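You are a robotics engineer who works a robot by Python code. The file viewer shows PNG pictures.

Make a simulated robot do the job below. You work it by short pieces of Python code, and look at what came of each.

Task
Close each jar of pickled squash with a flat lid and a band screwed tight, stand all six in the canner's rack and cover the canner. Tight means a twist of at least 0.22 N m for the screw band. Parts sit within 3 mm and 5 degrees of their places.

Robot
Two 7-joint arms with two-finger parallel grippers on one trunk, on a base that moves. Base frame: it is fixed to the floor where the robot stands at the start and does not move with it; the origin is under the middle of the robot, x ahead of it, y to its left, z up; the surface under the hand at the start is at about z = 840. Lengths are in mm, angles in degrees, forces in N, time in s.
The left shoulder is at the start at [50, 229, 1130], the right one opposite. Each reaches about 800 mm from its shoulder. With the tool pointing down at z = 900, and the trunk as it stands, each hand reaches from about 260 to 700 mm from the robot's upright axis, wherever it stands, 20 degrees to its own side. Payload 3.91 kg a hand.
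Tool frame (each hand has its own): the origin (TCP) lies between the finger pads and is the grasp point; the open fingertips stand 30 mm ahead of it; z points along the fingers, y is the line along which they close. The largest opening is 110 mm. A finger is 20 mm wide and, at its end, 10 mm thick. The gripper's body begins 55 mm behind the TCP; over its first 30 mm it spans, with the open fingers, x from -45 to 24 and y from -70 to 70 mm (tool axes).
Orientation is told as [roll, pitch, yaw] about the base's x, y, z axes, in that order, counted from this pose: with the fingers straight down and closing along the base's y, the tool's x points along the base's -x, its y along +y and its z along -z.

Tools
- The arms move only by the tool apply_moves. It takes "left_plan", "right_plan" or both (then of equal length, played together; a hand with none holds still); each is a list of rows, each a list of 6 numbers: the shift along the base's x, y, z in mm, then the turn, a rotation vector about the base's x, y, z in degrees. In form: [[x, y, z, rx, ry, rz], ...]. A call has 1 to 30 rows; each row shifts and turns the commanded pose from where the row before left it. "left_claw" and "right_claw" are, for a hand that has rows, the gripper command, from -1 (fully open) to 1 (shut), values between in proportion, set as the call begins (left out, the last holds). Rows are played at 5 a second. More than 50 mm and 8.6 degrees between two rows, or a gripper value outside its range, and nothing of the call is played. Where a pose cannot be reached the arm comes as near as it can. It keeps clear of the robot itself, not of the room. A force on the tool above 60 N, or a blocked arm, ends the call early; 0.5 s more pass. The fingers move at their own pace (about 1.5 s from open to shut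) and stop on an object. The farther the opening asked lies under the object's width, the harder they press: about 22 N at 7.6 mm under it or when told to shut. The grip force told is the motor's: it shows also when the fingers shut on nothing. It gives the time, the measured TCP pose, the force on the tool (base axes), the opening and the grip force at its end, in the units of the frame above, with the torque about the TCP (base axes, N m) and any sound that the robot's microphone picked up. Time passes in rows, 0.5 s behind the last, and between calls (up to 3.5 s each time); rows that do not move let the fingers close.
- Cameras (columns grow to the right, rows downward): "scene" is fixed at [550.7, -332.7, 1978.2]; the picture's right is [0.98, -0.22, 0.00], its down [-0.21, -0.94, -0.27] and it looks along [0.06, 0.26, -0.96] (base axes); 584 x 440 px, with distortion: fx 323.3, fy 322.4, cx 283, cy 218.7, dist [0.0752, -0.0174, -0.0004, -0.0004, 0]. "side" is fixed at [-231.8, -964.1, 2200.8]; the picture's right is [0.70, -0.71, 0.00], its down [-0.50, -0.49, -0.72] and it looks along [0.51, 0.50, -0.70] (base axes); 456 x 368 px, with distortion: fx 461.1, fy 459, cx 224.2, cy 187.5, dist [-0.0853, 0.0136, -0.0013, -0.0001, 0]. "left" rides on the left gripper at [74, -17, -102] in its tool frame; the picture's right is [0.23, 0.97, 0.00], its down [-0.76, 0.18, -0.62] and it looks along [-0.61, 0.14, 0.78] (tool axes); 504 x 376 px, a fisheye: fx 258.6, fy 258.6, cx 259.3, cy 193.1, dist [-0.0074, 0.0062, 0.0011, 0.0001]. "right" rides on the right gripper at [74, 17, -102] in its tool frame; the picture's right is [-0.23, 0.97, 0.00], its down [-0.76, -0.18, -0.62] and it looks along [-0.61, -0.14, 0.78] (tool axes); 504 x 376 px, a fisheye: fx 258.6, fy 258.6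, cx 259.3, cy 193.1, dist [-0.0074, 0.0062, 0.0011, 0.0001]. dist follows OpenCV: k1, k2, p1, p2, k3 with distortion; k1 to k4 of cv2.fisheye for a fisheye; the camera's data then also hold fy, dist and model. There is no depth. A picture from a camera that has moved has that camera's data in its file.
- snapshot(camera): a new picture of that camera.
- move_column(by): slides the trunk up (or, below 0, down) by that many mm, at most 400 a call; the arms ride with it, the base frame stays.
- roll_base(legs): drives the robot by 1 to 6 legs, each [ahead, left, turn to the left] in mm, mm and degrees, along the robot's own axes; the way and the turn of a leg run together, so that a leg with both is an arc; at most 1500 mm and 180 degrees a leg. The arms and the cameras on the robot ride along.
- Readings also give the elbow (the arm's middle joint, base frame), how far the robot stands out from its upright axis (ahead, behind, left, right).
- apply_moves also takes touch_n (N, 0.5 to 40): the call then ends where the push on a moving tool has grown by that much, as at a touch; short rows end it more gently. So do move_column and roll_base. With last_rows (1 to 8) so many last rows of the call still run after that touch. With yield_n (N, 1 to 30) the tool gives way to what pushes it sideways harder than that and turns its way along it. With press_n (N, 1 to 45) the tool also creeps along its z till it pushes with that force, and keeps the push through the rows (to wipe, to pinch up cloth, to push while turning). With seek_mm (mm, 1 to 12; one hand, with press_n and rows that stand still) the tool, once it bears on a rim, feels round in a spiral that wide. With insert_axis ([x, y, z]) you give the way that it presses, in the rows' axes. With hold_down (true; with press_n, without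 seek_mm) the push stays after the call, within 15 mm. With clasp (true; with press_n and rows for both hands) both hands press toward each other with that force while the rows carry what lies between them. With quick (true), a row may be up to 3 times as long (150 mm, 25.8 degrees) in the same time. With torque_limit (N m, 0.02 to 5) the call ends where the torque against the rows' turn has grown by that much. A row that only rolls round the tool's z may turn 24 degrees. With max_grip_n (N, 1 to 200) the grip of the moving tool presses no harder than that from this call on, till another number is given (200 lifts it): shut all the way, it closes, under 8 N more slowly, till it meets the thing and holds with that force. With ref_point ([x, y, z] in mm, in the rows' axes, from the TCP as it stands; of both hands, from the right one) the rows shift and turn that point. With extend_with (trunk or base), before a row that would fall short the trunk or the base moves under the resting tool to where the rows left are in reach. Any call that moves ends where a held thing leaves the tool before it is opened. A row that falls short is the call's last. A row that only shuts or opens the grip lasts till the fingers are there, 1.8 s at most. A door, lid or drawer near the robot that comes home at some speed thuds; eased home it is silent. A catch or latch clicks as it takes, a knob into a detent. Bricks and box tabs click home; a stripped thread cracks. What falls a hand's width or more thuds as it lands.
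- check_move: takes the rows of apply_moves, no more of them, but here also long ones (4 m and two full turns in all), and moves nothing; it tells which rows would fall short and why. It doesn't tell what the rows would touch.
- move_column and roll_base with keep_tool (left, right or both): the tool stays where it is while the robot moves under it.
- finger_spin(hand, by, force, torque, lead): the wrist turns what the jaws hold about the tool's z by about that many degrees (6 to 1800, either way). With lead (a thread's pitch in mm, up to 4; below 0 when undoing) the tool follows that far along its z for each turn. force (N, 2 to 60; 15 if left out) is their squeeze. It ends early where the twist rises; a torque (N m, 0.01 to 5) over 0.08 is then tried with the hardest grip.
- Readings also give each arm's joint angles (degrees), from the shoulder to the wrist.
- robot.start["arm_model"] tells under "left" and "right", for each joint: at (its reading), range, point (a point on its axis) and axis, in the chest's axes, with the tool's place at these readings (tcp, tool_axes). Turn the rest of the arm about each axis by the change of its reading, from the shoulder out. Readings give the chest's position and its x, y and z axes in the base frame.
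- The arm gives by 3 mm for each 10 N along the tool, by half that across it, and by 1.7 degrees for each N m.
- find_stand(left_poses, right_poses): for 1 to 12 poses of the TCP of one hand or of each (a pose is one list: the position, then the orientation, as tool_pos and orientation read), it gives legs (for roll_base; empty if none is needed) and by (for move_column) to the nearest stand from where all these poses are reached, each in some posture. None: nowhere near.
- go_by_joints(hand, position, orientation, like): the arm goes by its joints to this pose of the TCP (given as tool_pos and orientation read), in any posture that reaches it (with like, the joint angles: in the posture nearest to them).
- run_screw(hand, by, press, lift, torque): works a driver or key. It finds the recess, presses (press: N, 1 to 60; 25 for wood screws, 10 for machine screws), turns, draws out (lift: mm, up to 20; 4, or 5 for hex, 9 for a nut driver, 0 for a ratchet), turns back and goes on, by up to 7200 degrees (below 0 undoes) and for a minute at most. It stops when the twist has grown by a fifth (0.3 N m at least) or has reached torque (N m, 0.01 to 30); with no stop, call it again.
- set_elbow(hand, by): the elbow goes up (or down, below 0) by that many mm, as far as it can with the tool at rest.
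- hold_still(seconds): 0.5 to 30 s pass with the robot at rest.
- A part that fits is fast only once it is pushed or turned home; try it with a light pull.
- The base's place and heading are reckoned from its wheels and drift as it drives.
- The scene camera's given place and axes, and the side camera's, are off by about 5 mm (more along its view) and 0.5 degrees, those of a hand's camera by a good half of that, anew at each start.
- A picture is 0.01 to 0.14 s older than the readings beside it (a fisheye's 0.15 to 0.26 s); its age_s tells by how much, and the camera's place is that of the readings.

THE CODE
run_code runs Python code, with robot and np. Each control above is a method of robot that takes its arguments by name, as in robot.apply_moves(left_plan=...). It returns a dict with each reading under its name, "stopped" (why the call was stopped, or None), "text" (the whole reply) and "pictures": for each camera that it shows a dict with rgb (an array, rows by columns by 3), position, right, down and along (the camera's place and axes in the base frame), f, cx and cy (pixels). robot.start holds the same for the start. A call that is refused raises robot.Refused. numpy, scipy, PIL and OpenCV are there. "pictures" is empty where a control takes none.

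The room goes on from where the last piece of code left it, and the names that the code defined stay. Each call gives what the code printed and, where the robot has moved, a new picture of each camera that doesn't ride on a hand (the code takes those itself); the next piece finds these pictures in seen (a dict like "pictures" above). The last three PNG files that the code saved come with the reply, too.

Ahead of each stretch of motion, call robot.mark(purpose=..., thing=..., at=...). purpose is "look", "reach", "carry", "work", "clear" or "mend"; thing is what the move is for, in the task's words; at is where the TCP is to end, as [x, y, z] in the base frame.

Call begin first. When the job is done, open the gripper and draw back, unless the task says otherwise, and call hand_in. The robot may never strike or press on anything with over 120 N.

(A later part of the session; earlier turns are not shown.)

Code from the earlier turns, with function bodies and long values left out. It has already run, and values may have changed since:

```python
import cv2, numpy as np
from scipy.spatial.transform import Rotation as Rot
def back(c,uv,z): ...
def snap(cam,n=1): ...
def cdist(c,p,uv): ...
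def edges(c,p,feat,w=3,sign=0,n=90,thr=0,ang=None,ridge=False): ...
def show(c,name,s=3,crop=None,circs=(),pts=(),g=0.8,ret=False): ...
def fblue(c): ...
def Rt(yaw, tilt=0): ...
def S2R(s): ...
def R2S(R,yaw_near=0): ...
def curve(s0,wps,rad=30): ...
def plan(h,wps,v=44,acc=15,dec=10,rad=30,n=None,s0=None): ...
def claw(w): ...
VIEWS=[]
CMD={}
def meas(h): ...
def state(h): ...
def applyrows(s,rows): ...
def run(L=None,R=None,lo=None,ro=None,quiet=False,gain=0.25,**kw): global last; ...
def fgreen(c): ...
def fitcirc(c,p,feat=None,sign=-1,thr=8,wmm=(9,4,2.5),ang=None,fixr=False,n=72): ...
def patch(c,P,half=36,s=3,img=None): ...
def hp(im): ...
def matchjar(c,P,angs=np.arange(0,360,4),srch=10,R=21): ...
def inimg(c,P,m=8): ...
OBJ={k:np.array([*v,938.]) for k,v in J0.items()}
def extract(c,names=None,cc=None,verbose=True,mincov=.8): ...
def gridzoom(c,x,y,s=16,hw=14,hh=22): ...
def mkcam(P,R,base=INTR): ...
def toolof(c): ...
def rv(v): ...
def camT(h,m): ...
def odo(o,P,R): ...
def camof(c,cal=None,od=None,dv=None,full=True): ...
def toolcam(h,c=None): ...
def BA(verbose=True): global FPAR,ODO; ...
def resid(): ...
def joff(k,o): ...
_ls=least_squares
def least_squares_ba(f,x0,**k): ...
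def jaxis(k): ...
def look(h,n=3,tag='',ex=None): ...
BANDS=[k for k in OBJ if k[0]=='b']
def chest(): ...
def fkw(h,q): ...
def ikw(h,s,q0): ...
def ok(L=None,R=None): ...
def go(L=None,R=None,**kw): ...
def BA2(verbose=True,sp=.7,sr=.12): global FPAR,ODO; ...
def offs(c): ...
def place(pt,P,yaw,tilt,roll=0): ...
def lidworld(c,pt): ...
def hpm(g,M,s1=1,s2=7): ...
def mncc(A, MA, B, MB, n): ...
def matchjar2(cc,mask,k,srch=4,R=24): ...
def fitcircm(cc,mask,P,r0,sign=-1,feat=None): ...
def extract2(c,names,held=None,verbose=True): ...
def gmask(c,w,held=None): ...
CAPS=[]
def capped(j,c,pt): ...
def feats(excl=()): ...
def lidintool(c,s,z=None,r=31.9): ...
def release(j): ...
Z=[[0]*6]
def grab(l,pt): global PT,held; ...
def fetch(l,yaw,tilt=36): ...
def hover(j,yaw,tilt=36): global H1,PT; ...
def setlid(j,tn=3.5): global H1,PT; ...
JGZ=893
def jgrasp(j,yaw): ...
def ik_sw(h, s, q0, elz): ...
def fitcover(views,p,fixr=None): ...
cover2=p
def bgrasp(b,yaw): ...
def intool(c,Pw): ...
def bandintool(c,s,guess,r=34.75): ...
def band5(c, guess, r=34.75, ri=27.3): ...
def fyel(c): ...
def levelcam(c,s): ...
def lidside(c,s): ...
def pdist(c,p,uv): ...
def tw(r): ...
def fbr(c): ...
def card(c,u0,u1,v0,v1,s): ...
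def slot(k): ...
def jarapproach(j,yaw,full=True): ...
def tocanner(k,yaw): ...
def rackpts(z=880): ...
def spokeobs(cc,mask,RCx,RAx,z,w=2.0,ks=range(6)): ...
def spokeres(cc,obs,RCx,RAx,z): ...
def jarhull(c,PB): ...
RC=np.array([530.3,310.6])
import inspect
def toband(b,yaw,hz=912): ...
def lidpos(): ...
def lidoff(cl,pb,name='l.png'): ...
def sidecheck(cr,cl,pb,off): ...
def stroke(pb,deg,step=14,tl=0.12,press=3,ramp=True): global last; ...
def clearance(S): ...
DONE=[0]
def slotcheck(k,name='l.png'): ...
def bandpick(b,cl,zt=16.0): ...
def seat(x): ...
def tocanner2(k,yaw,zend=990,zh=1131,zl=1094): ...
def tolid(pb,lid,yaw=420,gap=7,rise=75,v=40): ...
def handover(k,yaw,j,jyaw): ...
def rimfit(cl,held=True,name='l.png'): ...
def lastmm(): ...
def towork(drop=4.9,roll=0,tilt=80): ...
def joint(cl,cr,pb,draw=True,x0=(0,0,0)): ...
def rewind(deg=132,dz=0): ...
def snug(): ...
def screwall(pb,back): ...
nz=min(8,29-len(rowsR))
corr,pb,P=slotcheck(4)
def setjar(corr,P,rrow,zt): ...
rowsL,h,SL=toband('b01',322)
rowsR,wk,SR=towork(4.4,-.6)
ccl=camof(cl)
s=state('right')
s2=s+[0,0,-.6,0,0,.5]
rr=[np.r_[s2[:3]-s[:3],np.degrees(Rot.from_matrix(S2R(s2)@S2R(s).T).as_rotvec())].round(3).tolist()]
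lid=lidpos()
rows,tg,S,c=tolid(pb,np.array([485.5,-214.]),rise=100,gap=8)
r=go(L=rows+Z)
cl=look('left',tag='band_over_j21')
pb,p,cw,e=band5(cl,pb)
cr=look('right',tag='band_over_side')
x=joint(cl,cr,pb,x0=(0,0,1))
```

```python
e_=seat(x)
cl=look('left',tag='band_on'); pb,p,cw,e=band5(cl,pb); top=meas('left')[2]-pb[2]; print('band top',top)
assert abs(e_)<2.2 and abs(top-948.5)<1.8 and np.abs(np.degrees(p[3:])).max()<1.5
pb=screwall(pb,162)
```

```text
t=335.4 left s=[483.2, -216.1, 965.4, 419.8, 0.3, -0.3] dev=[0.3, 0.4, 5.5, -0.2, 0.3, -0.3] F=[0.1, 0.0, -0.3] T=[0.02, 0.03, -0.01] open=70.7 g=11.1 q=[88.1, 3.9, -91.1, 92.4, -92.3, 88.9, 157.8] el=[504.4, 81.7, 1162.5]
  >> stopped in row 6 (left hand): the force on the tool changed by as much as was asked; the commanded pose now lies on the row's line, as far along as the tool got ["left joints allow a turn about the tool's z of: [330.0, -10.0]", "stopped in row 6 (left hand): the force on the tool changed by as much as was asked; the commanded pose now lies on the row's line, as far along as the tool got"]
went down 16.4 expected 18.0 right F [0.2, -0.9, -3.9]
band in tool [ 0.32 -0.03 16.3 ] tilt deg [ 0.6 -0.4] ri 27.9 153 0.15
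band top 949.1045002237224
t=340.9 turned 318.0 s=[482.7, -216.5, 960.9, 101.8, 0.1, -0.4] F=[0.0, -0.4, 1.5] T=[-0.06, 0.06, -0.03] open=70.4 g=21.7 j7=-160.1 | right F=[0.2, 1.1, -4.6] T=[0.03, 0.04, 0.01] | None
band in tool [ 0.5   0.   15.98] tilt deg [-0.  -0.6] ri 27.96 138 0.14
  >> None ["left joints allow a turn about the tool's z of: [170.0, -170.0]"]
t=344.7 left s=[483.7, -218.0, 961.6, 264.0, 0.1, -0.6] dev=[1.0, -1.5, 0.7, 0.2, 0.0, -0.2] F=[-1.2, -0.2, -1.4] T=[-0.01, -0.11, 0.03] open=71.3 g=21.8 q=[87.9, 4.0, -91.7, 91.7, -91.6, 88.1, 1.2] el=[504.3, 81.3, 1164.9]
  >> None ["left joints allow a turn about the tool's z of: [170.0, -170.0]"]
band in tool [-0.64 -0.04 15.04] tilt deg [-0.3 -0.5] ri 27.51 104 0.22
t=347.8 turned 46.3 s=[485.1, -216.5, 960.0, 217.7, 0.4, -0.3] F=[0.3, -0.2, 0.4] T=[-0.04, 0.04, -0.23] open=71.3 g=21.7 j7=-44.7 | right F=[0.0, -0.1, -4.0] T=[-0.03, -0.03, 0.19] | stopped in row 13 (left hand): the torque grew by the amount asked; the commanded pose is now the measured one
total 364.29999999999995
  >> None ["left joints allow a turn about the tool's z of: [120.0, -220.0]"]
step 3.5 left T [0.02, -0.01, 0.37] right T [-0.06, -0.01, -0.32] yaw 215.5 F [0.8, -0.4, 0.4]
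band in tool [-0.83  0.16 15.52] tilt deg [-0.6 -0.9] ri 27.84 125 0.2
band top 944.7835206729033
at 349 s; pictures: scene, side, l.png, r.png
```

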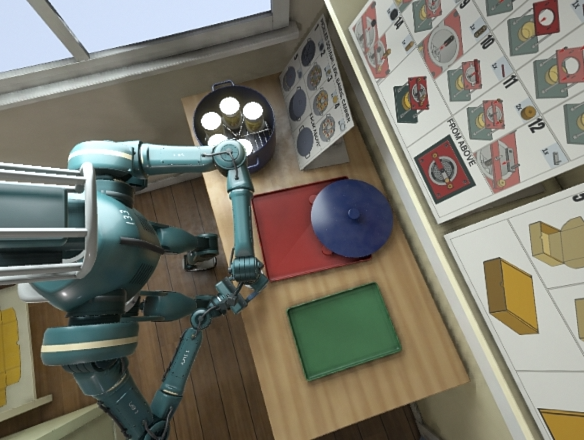

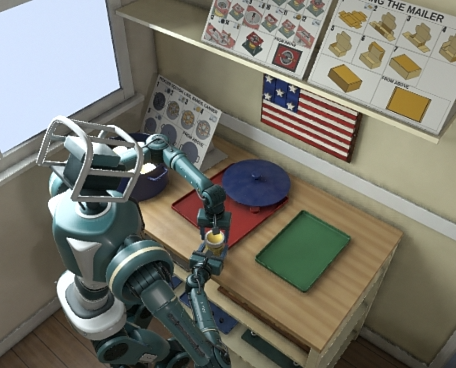

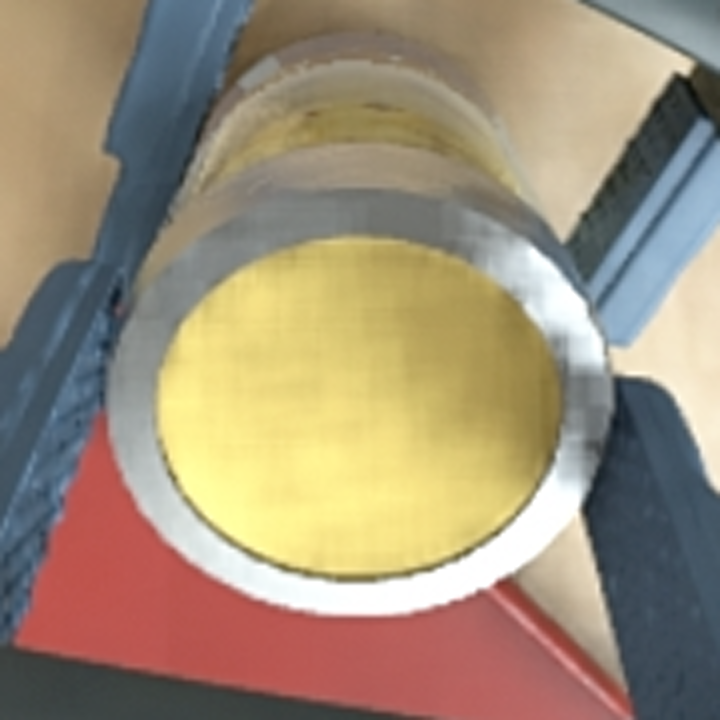

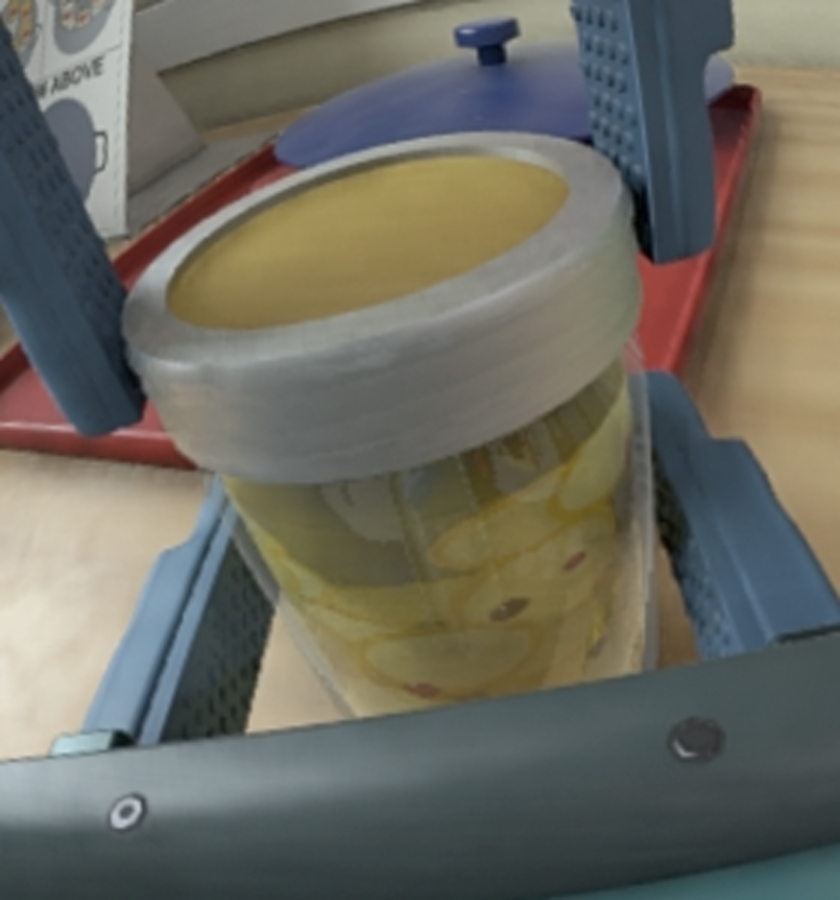

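```python
PB=pb.copy()
rowsL,tg,S,_=handover(5,334.7,None,None); print(S[-10:].round())
s=state('right'); rest=np.array([425,-305,965,20,80,0.]); rowsR,_=plan('right',[rest],v=20,acc=6,dec=5)
robot.mark(purpose='carry',thing='closed jar into the canner rack (left); right hand draws back',at=tg[:3].tolist())
r=go(L=rowsL+Z,R=Z*12+rowsR)
assert not r['stopped']
corr,pb,P=slotcheck(5); print(P)
```

```text
>> None ["right joints allow a turn about the tool's z of: [300.0, -120.0]"]
right open 85.8 left F [-0.3, 0.5, 0.3] 71.3
29
clear of rim 10.6 of jars 15.1
[[ 591.  204. 1133.  321.    0.    0.]
 [ 600.  239. 1132.  328.    0.    0.]
 [ 609.  271. 1124.  334.    0.    0.]
 [ 610.  273. 1090.  335.    0.    0.]
 [ 610.  273. 1061.  335.    0.    0.]
 [ 610.  273. 1037.  335.    0.    0.]
 [ 610.  273. 1018.  335.    0.    0.]
 [ 610.  273. 1003.  335.    0.    0.]
 [ 610.  273.  994.  335.    0.    0.]
 [ 610.  273.  989.  335.    0.    0.]]
Traceback (most recent call last):
  File "code135", line 5, in <module>
    r=go(L=rowsL+Z,R=Z*12+rowsR)
  File "code34", line 9, in go
    ok(L,R); return run(L=L,R=R,**kw)
    ~~^^^^^
  File "code34", line 7, in ok
    if 'every row is in reach' not in t: raise RuntimeError(t)
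                                         ^^^^^^^^^^^^^^^^^^^^^
RuntimeError: right hand would fall short: row 20, 21 (row 20: joint 4 at its end (1 is at the shoulder); short by 6.0 mm and 1.0 degrees; the last pose is in reach with the trunk moved by 50.0 mm; with extend_with the robot looks for a place from which the rows are in reach)
at 349 s; pictures: scene, side
```

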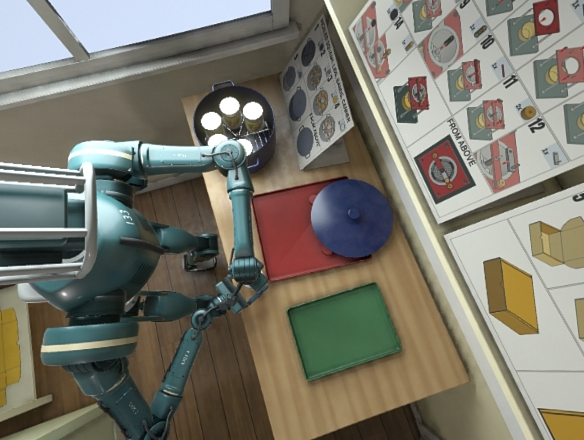

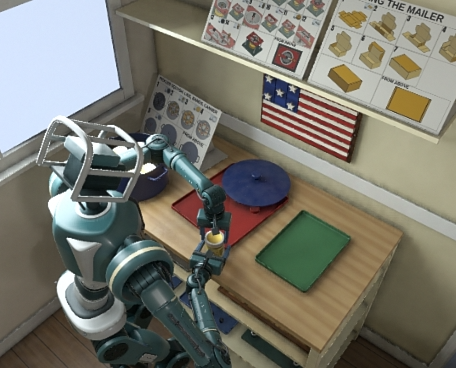

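```python
rest=np.array([465,-305,955,20,80,0.]); rowsR,_=plan('right',[rest],v=20,acc=6,dec=5)
robot.mark(purpose='carry',thing='closed jar into the canner rack (left); right hand draws back',at=tg[:3].tolist())
r=go(L=rowsL+Z,R=Z*12+rowsR)
assert not r['stopped']
corr,pb,P=slotcheck(5); print(P)
```

```text
t=355.5 left s=[607.6, 274.5, 989.2, 334.5, 0.1, -0.4] dev=[-2.0, 1.2, 0.2, -0.2, 0.1, -0.4] F=[0.1, -0.1, -4.5] T=[-0.01, -0.01, -0.02] open=71.3 g=21.5 q=[95.7, 76.1, -95.3, 97.1, -88.3, 89.9, 5.0] el=[339.8, 408.8, 1178.0]
t=355.5 right s=[465.2, -303.7, 954.5, 21.2, 80.1, -3.9] dev=[0.2, 1.3, -0.5, 1.2, 0.1, -3.9] F=[-0.2, 0.2, -0.1] T=[-0.02, 0.04, -0.03] open=85.8 g=0.2 q=[13.6, 67.6, -58.3, 139.2, -41.5, -39.7, -89.9] el=[116.6, -600.9, 1041.7]
  >> None ["left joints allow a turn about the tool's z of: [170.0, -160.0]", "right joints allow a turn about the tool's z of: [330.0, -90.0]"]
band in tool [-3.000e-01 -1.000e-02  1.457e+01] tilt deg [-1.1 -0.4] ri 27.65 139 0.18
spokes [] [] rack shift [0. 0.] jar [608.1 274.5 904.3] corr [ 0.7 -1. ]
[608.49944732 274.70186123 988.90225778]
at 356 s; pictures: scene, side, l.png
```

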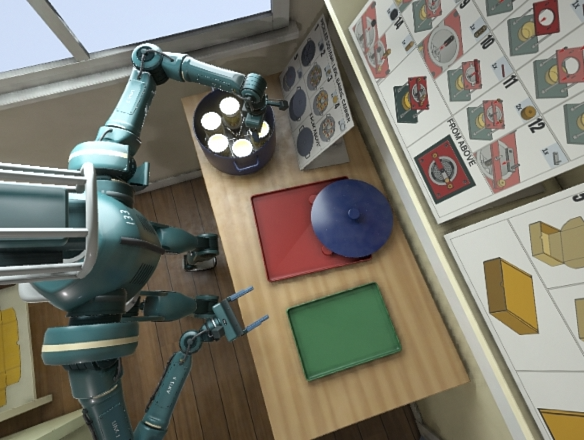

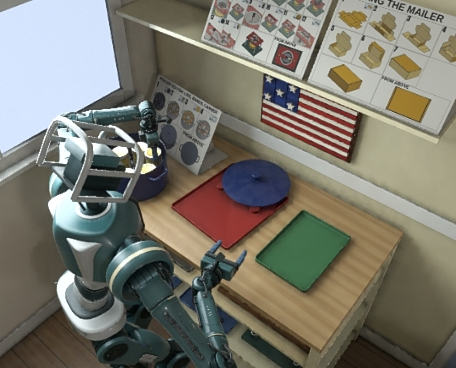

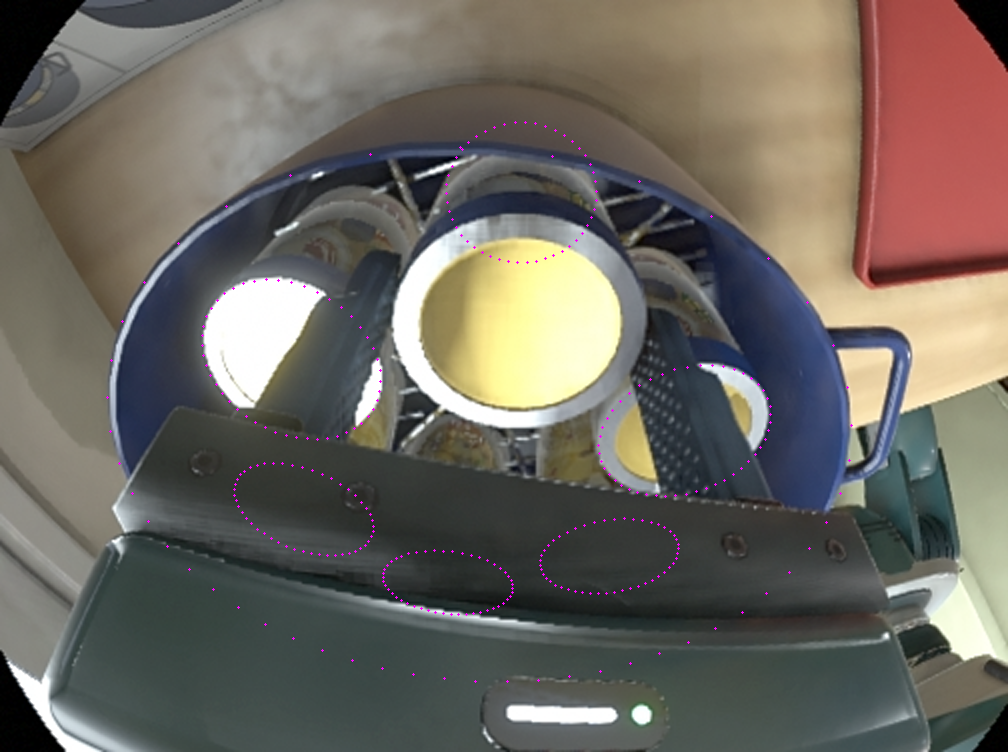

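```python
s=state('left'); robot.mark(purpose='carry',thing='closed jar into the canner rack',at=[609,274,971])
r=go(L=[[.7,-.6,-5,0,0,0]]+[[0,0,-z,0,0,0] for z in(5,4,3,2,2,2)],touch_n=2.8); CMD['left'][3:]=s[3:]; CMD['left'][:2]=s[:2]+[.7,-.6]
DONE.append(5)
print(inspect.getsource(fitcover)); print(cover2)
for c in VIEWS:
    if c['hand']=='left' and c['stand']>=0 and abs(c['cmd'][4])>20: print(c['tag'],c['stand'],c['cmd'].round(1),c['open'])
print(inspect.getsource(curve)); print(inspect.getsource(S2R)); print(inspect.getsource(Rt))
```

```text
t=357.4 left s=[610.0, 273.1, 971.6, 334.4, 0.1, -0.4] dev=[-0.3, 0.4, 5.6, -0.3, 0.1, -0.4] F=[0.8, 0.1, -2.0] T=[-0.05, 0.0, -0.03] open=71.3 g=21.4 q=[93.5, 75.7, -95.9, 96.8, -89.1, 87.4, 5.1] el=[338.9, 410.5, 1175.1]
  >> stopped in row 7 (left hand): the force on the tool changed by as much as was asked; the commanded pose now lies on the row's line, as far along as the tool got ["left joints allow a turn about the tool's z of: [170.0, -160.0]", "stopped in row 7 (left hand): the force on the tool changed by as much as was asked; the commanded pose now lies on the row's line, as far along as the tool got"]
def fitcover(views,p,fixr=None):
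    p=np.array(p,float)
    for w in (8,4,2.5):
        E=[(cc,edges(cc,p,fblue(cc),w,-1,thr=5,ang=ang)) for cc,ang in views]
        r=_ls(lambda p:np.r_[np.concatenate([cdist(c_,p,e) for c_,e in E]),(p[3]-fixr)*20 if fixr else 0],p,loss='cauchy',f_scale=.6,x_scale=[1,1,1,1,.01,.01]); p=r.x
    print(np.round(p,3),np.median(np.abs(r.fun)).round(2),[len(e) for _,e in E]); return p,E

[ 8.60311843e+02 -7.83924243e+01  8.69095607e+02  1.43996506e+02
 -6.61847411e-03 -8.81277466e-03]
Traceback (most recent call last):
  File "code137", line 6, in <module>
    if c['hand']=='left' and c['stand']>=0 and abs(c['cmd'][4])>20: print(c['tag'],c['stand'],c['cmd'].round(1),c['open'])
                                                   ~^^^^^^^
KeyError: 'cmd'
at 357 s; pictures: scene, side
```

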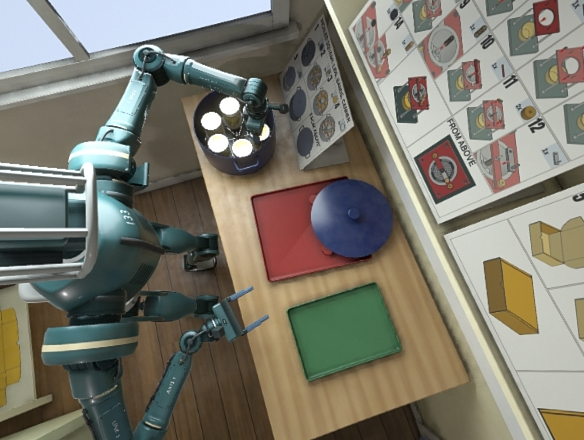

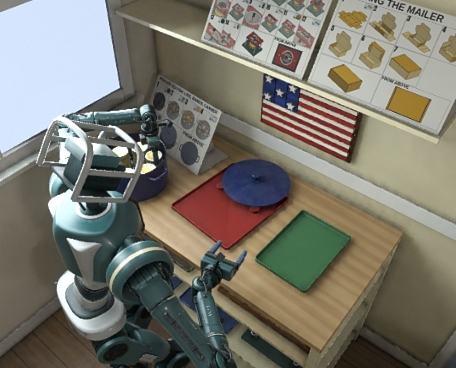

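```python
for c in VIEWS:
    if c['hand']=='left' and 'cmd' in c and abs(c['cmd'][4])>20: print(c['tag'],c['stand'],c['cmd'].round(1),c['open'])
def longrows(s0,wps,n=3):
    rows=[]; prev=s0
    for w in wps:
        a=prev
        for t in np.arange(1,n+1)/n:
            x=a+(w-a)*t; rows.append(np.r_[x[:3]-prev[:3],np.degrees(Rot.from_matrix(S2R(x)@S2R(prev).T).as_rotvec())].round(3).tolist()); prev=x
    return rows
KN=np.array([861.,-78.4,909.5]); PK=np.array([.6,0,18])
s=state('left'); up=s.copy(); up[2]=1068
for tilt in (15,20,25,30,35,40,50):
    g=place(PK,KN,338,tilt); pre=g-np.r_[S2R(g)[:,2]*60,0,0,0]; m=np.array([620,100,1060,336,tilt*.4,0])
    t=robot.check_move(left_plan=longrows(s,[up,m,pre,g]))['text']; print(tilt,t[:200])
```

```text
stand4L 4 [ 6.1400e+02  1.1760e+02  1.1188e+03  3.3830e+02  4.9600e+01 -3.0000e-01] 38.6
coverhover 4 [847.  -72.  945.  338.   49.6  -0. ] 38.6
coverdownL 4 [848.5 -72.7 921.7 338.2  48.7  -0. ] 38.6
coverfree 4 [848.4 -72.4 921.7 338.2  48.7  -0. ] 82.0
15 left hand would fall short: row 9, 10, 11, 12 (row 9: joint 4 at its end (1 is at the shoulder); short by 14.0 mm and 0.0 degrees; no clear posture reaches the last pose from here; it does with the ba
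20 left hand would fall short: row 11, 12 (row 11: the arm is stretched; short by 10.0 mm and 0.0 degrees; no clear posture reaches the last pose from here; it does with the base 100.0 mm ahead and 0.0 t
25 every row is in reach
30 every row is in reach
35 every row is in reach
40 every row is in reach
50 every row is in reach
at 357 s; pictures: scene, side
```

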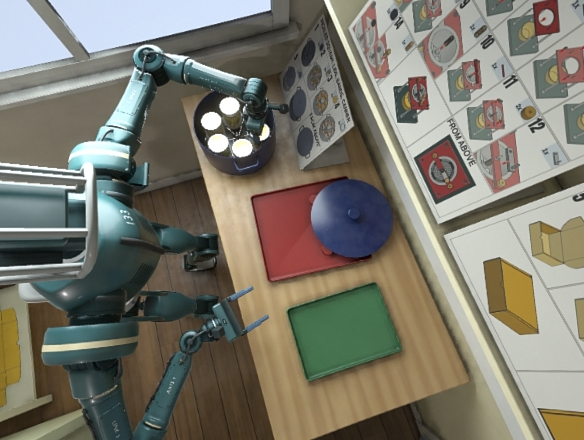

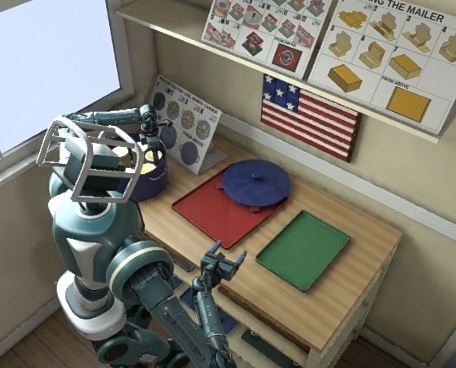

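```python
for tilt in (27,32,40):
  for y2 in (270,300,320,338,370):
    g=place(PK,KN,338,tilt); pre=g-np.r_[S2R(g)[:,2]*60,0,0,0]; m=np.array([620,100,1060,336,tilt*.4,0])
    K=lambda x,y,z,yaw:place(PK,[x,y,z],yaw,tilt)
    w=[up,m,pre,g,K(850,-78,960,338),K(620,-10,1075,338+(y2-338)*.3),K(550,170,1075,338+(y2-338)*.7),K(*RC,1070,y2),K(*RC,1028,y2)]
    e=w[-1]; w.append(e-np.r_[S2R(e)[:,2]*70,0,0,0])
    t=robot.check_move(left_plan=longrows(s,w))['text']; print(tilt,y2,t[:170])
```

```text
27 270 every row is in reach
27 300 every row is in reach
27 320 every row is in reach
27 338 every row is in reach
27 370 every row is in reach
32 270 every row is in reach
32 300 every row is in reach
32 320 every row is in reach
32 338 every row is in reach
32 370 every row is in reach
40 270 every row is in reach
40 300 every row is in reach
40 320 every row is in reach
40 338 every row is in reach
40 370 left hand would fall short: row 30 (row 30: joint 4 at its end (1 is at the shoulder); short by 9.0 mm and 0.0 degrees; the last pose is in reach with the trunk moved by
at 357 s; pictures: scene, side
```

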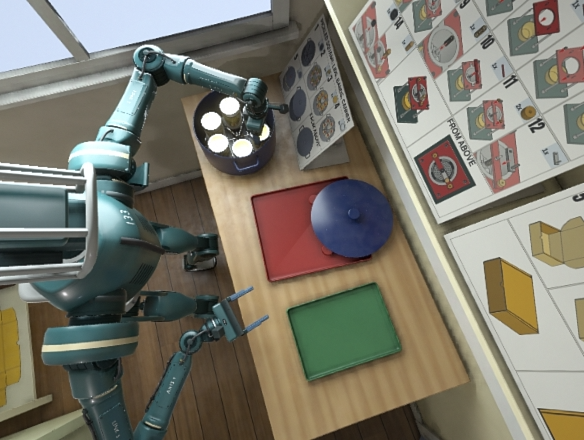

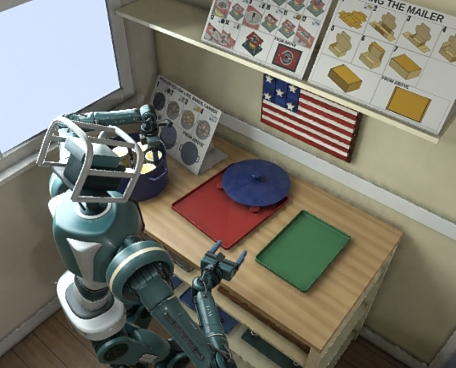

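```python
CT=32; CY=338
g=place(PK,KN,CY,CT); pre=g-np.r_[S2R(g)[:,2]*36,0,0,0]; pre2=g-np.r_[S2R(g)[:,2]*95,0,0,0]
s=state('left'); up=s.copy(); up[2]=1068; up[4:]=0; m=np.array([635,95,1062,336,12,0])
rows,S=plan('left',[up,m,pre2,pre],v=42,acc=10,dec=6,rad=[35,90,40]); print(len(rows)); print(S.round())
robot.mark(purpose='reach',thing="canner's cover",at=pre[:3].tolist())
r=go(L=Z*4+rows+Z,lo=80)
cl=look('left',tag='precover'); ccl=camof(cl)
pc,E=fitcover([(ccl,np.arange(-140,100,4))],cover2,fixr=144)
show(ccl,'l.png',2,circs=[pc,[*KN[:2],914.5,19.2]],pts=E[0][1])
c=snap('scene',5); c['stand']=-1; c['hand']='scene'; cs=camof(c); show(cs,'s.png',8,crop=(185,75,285,180),circs=[[*slot(i),955,34.75] for i in range(6)]+[[*RC,990.7,138.5]])
```

```text
18
[[ 6.100e+02  2.730e+02  9.810e+02  3.350e+02  0.000e+00  0.000e+00]
 [ 6.100e+02  2.730e+02  1.001e+03  3.350e+02  0.000e+00  0.000e+00]
 [ 6.100e+02  2.730e+02  1.030e+03  3.350e+02  0.000e+00  0.000e+00]
 [ 6.120e+02  2.580e+02  1.063e+03  3.350e+02  1.000e+00  0.000e+00]
 [ 6.180e+02  2.180e+02  1.066e+03  3.350e+02  4.000e+00  0.000e+00]
 [ 6.240e+02  1.780e+02  1.065e+03  3.350e+02  6.000e+00  0.000e+00]
 [ 6.330e+02  1.390e+02  1.062e+03  3.360e+02  9.000e+00  0.000e+00]
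 [ 6.490e+02  1.020e+02  1.057e+03  3.360e+02  1.300e+01  0.000e+00]
 [ 6.710e+02  6.800e+01  1.050e+03  3.360e+02  1.600e+01  0.000e+00]
 [ 6.980e+02  3.900e+01  1.041e+03  3.370e+02  1.900e+01  0.000e+00]
 [ 7.270e+02  1.300e+01  1.031e+03  3.370e+02  2.300e+01  0.000e+00]
 [ 7.570e+02 -1.300e+01  1.021e+03  3.370e+02  2.600e+01  0.000e+00]
 [ 7.820e+02 -3.500e+01  1.012e+03  3.380e+02  2.900e+01  0.000e+00]
 [ 8.020e+02 -5.200e+01  1.000e+03  3.380e+02  3.100e+01  0.000e+00]
 [ 8.170e+02 -6.000e+01  9.840e+02  3.380e+02  3.200e+01  0.000e+00]
 [ 8.250e+02 -6.400e+01  9.700e+02  3.380e+02  3.200e+01  0.000e+00]
 [ 8.310e+02 -6.600e+01  9.600e+02  3.380e+02  3.200e+01  0.000e+00]
 [ 8.340e+02 -6.700e+01  9.550e+02  3.380e+02  3.200e+01  0.000e+00]]
t=362.5 left s=[832.2, -68.1, 955.1, 337.7, 32.4, -0.1] dev=[-1.8, -0.6, 0.1, -0.3, 0.4, -0.1] F=[1.0, -0.4, 0.8] T=[0.01, 0.03, 0.01] open=80.4 g=0.1 q=[85.1, 18.1, -90.9, 51.4, -105.3, 55.3, 25.2] el=[505.9, 159.3, 1141.0]
  >> None ["left joints allow a turn about the tool's z of: [190.0, -150.0]"]
[ 8.58213e+02 -7.79670e+01  8.68596e+02  1.44000e+02 -3.40000e-02
  1.00000e-03] 0.17 [46]
at 363 s; pictures: scene, side, l.png, s.png
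```

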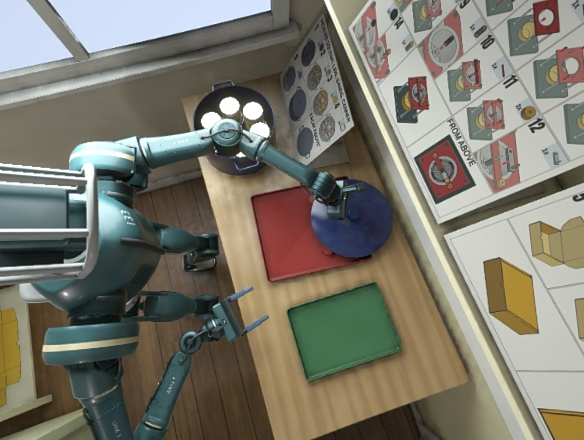

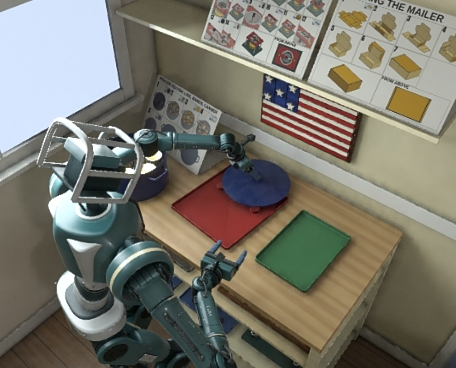

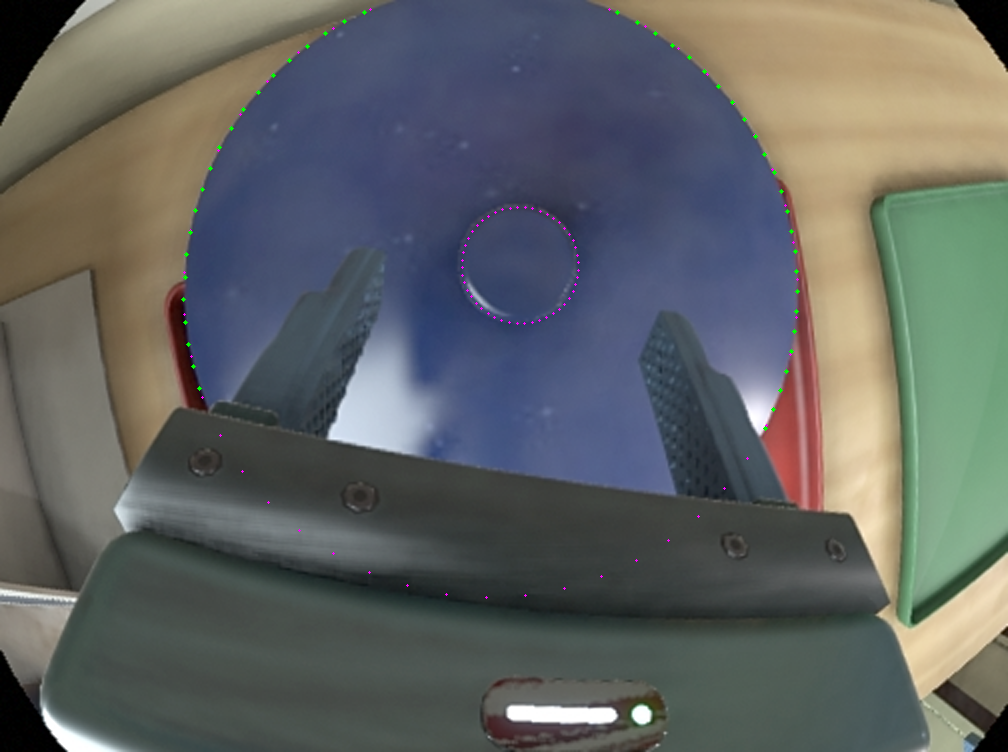

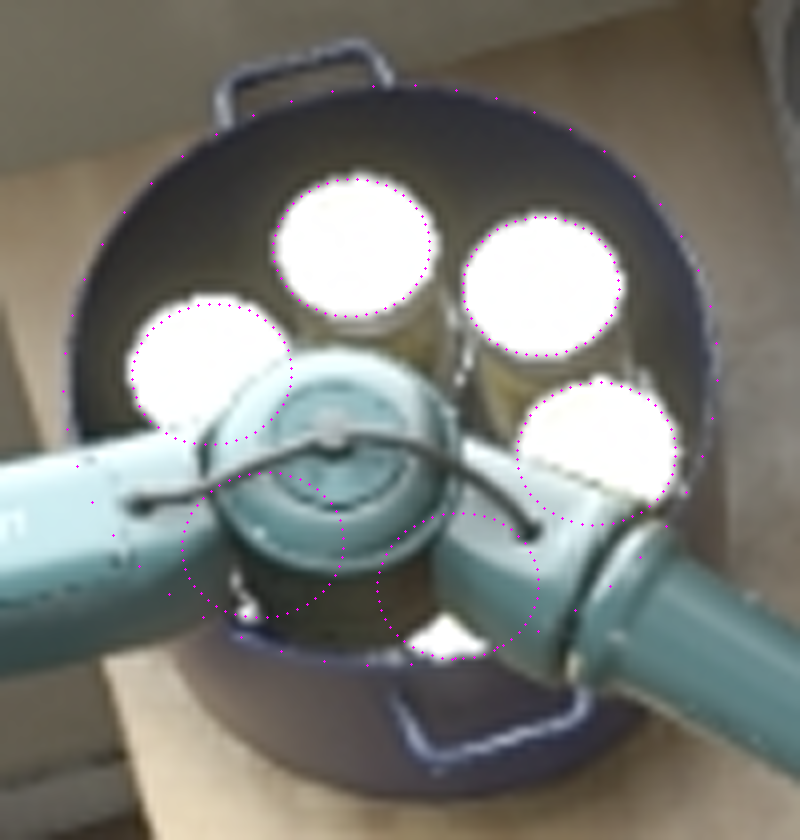

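```python
def fitcover0(cc,p,ang,fixz=None,r=144,mask=None):
    p=np.array(p[:3],float)
    for w in (8,4,2.5):
        e=edges(cc,[*p,r],fblue(cc),w,-1,thr=5,ang=ang)
        if mask is not None: e=e[mask[np.round(e[:,1]).astype(int),np.round(e[:,0]).astype(int)]>0]
        q=_ls(lambda x:cdist(cc,[*x,r],e),p,loss='cauchy',f_scale=.5); p=q.x
    print(p.round(2),np.median(np.abs(q.fun)).round(2),len(e)); return p,e
p0,e=fitcover0(ccl,cover2,np.arange(-140,100,3))
print(back(ccl,np.array([[259.3,131.5]]),914.5))
show(ccl,'l.png',8,crop=(215,90,305,180),circs=[[*p0[:2],p0[2]+45.4,19.3]],g=.6)
P,R=ccl['tool']; print(P,R2S(R,338),state('left'))
```

```text
[861.82 -78.35 868.46] 0.13 64
[[861.3055968  -77.90433864 914.5       ]]
[832.66080215 -67.54100804 954.99668634] [ 3.37813667e+02  3.22257059e+01 -4.58357643e-02] [ 8.33995000e+02 -6.74890000e+01  9.54975000e+02  3.38000422e+02
  3.20003263e+01 -1.17720335e-03]
at 363 s; pictures: l.png
```

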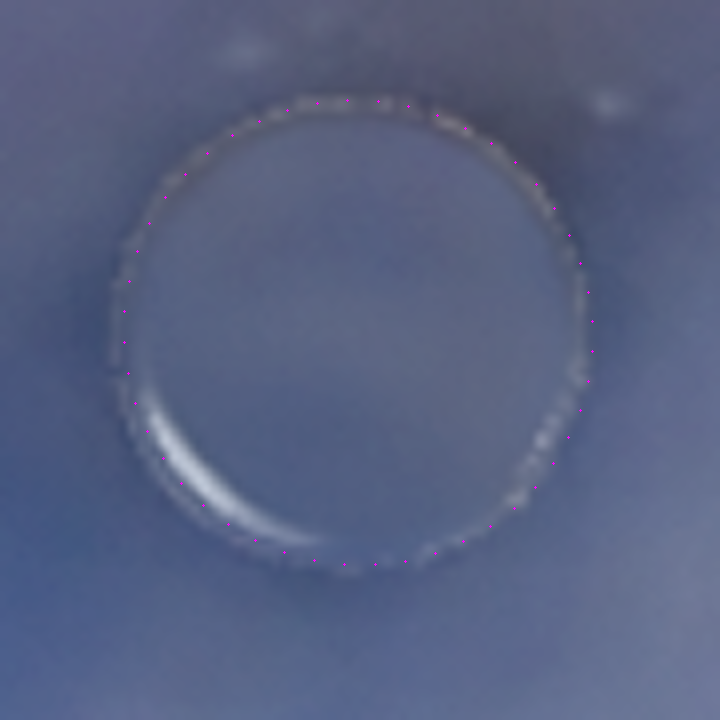

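```python
KN=np.array([861.8,-77.9,909.3]); g=place(PK,KN,CY,CT); tg=state('left'); tg[:3]+=g[:3]-P
rows,S=plan('left',[tg],v=14,acc=6,dec=4)
robot.mark(purpose='reach',thing="canner's cover",at=tg[:3].tolist())
r=go(L=rows,lo=56)
r=go(L=Z,lo=0,max_grip_n=200)
cl=look('left',tag='covergrip'); ccl=camof(cl); p0,e=fitcover0(ccl,p0,np.arange(-140,100,3),mask=gmask(cl,cl['open'])); print('rim centre in tool',intool(cl,p0).round(1))
show(ccl,'l.png',2,circs=[[*p0,144],[*p0[:2],p0[2]+45.4,19.3]],pts=e)
```

```text
t=363.9 left s=[853.3, -72.9, 924.7, 337.7, 32.4, -0.1] dev=[-0.5, 1.2, 0.5, -0.3, 0.4, -0.1] F=[-0.3, 0.7, -0.4] T=[0.01, 0.02, -0.02] open=56.0 g=0.0 q=[81.7, 10.7, -89.5, 36.2, -102.7, 51.6, 16.5] el=[504.4, 120.2, 1124.7]
  >> None ["left joints allow a turn about the tool's z of: [190.0, -160.0]"]
t=365.0 left s=[853.2, -73.0, 924.3, 337.7, 32.4, -0.1] dev=[-0.6, 1.1, 0.1, -0.3, 0.4, -0.1] F=[0.4, -0.3, 0.6] T=[0.03, -0.03, -0.03] open=39.1 g=21.7 q=[81.7, 10.7, -89.5, 36.2, -102.7, 51.5, 16.5] el=[504.4, 120.2, 1124.7]
  >> None ["left joints allow a turn about the tool's z of: [190.0, -160.0]"]
[862.23 -77.39 869.21] 0.12 59
rim centre in tool [-21.1  -0.   51.4]
at 365 s; pictures: scene, side, l.png
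```

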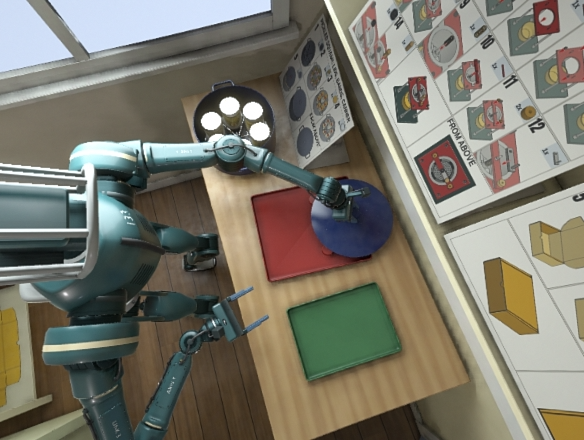

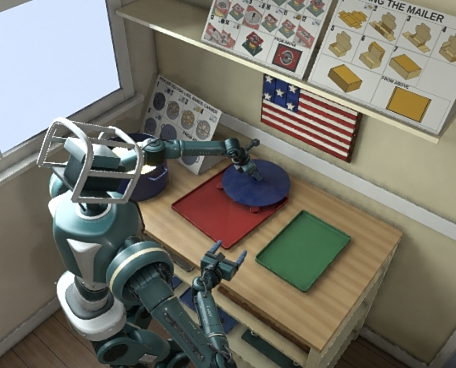

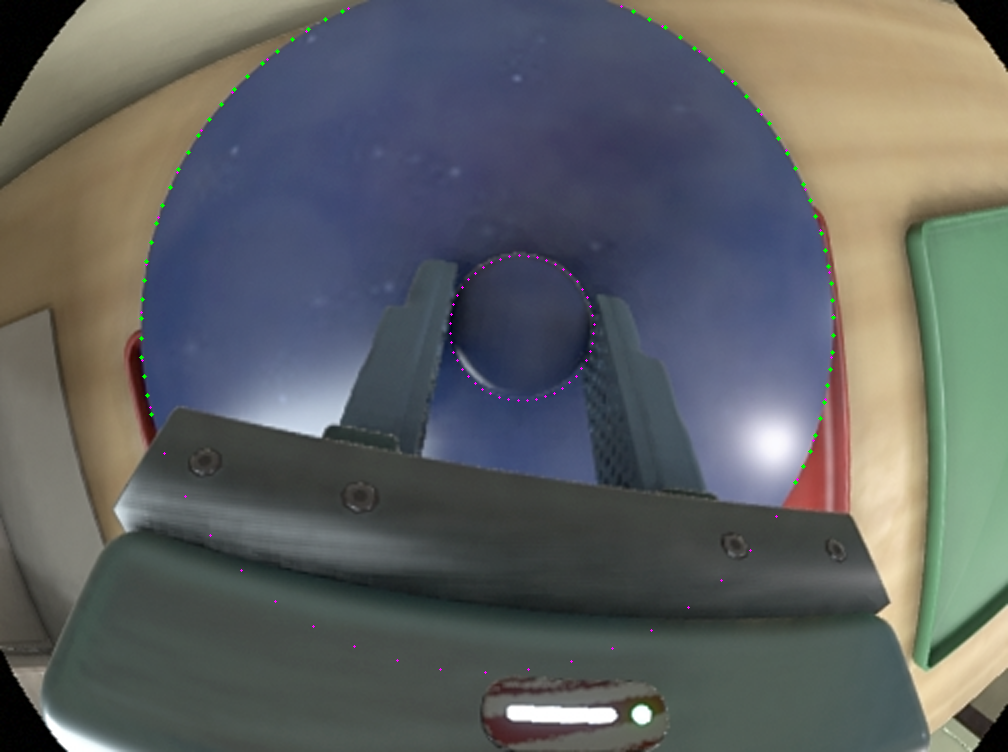

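```python
PCV=intool(cl,p0); COV0=cl
c=snap('side',3); c['stand']=-1; c['hand']='side'; cd=camof(c)
print('card bottom',back(cs,np.array([[301.,169.],[280,76]]),841).round())
s=state('left'); K=lambda x,y,z:place(PCV,[x,y,z],CY,CT)
wps=[s+[0,0,70,0,0,0],K(625,-40,1032),K(548,150,1034),K(*RC,1034),K(*RC,1018)]
rows,S=plan('left',wps,v=34,acc=5,dec=4,rad=[45,110,80,14]); C=np.array([x[:3]+S2R(x)@PCV for x in S]); print(len(rows))
print(np.c_[C,np.linalg.norm(C[:,:2]-RC,axis=1)-283,np.linalg.norm(C[:,:2]-[730,136],axis=1)-144].round())
ok(rows+Z)
```

```text
card bottom [[737. 150. 841.]
 [750. 567. 841.]]
27
[[ 8.620e+02 -7.800e+01  8.740e+02  2.280e+02  1.070e+02]
 [ 8.620e+02 -7.800e+01  8.840e+02  2.280e+02  1.070e+02]
 [ 8.620e+02 -7.800e+01  8.990e+02  2.280e+02  1.070e+02]
 [ 8.610e+02 -7.700e+01  9.180e+02  2.260e+02  1.060e+02]
 [ 8.480e+02 -7.500e+01  9.390e+02  2.170e+02  9.800e+01]
 [ 8.240e+02 -7.100e+01  9.540e+02  1.990e+02  8.400e+01]
 [ 7.930e+02 -6.700e+01  9.660e+02  1.770e+02  6.800e+01]
 [ 7.620e+02 -6.200e+01  9.780e+02  1.560e+02  5.600e+01]
 [ 7.320e+02 -5.700e+01  9.900e+02  1.360e+02  4.900e+01]
 [ 7.010e+02 -5.000e+01  1.002e+03  1.160e+02  4.500e+01]
 [ 6.720e+02 -3.900e+01  1.013e+03  9.400e+01  4.100e+01]
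 [ 6.440e+02 -2.300e+01  1.021e+03  6.900e+01  3.600e+01]
 [ 6.200e+02 -1.000e+00  1.028e+03  4.100e+01  3.100e+01]
 [ 6.010e+02  2.600e+01  1.032e+03  1.000e+01  2.600e+01]
 [ 5.860e+02  5.600e+01  1.033e+03 -2.200e+01  2.100e+01]
 [ 5.740e+02  8.700e+01  1.033e+03 -5.500e+01  2.000e+01]
 [ 5.630e+02  1.180e+02  1.034e+03 -8.800e+01  2.400e+01]
 [ 5.540e+02  1.500e+02  1.034e+03 -1.210e+02  3.300e+01]
 [ 5.460e+02  1.830e+02  1.034e+03 -1.540e+02  4.500e+01]
 [ 5.410e+02  2.140e+02  1.034e+03 -1.850e+02  6.000e+01]
 [ 5.380e+02  2.410e+02  1.034e+03 -2.130e+02  7.500e+01]
 [ 5.350e+02  2.640e+02  1.034e+03 -2.360e+02  8.900e+01]
 [ 5.330e+02  2.840e+02  1.034e+03 -2.560e+02  1.020e+02]
 [ 5.320e+02  2.990e+02  1.034e+03 -2.720e+02  1.130e+02]
 [ 5.300e+02  3.100e+02  1.030e+03 -2.820e+02  1.210e+02]
 [ 5.300e+02  3.110e+02  1.022e+03 -2.830e+02  1.210e+02]
 [ 5.300e+02  3.110e+02  1.018e+03 -2.830e+02  1.210e+02]]
at 365 s; pictures: scene, side
```

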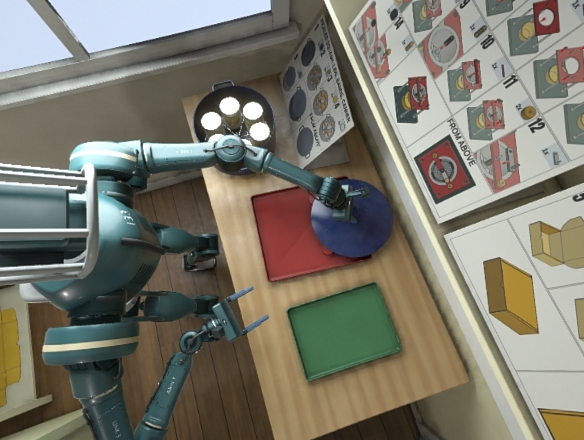

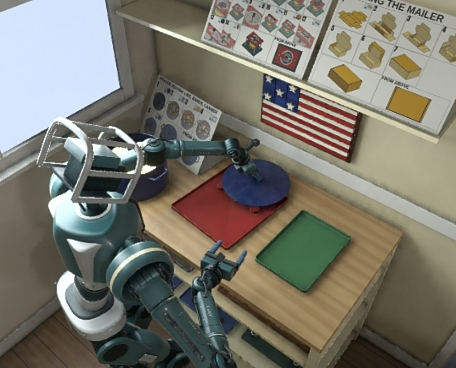

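```python
robot.mark(purpose='carry',thing="canner's cover",at=wps[-1][:3].tolist())
r=go(L=rows+Z*2); assert not r['stopped']
cl=look('left',tag='coverover'); ccl=camof(cl); P,R=ccl['tool']
p0,e=fitcover0(ccl,P+R@PCV,np.arange(-140,100,3),mask=gmask(cl,cl['open'])); print('rim centre in tool',intool(cl,p0).round(1),PCV.round(1),'offset to RC',(p0[:2]-RC).round(1))
show(ccl,'l.png',2,circs=[[*p0,144],[*p0[:2],p0[2]+45.4,19.3]],pts=e)
c=snap('scene',5); c['stand']=-1; c['hand']='scene'; cs=camof(c); show(cs,'s.png',8,crop=(180,70,290,185),circs=[[*p0,144],[*RC,990.7,138.5]])
cr=look('right',tag='coverover'); show(camof(cr),'r.png',2,circs=[[*p0,144],[*RC,990.7,138.5]])
```

```text
t=370.9 left s=[520.4, 314.9, 1072.0, 337.7, 32.3, -0.0] dev=[-1.2, 0.8, -0.8, -0.3, 0.3, 0.0] F=[-0.4, 1.1, -3.6] T=[0.01, 0.07, -0.02] open=39.1 g=21.4 q=[106.9, 112.4, -89.7, 123.8, -85.9, 74.5, -0.9] el=[153.0, 441.3, 1143.5]
  >> None ["left joints allow a turn about the tool's z of: [170.0, -170.0]"]
[ 530.04  311.5  1017.77] 0.13 59
rim centre in tool [-21.2  -0.3  51.3] [-21.1  -0.   51.4] offset to RC [-0.3  0.9]
at 371 s; pictures: scene, side, l.png, s.png, r.png
```

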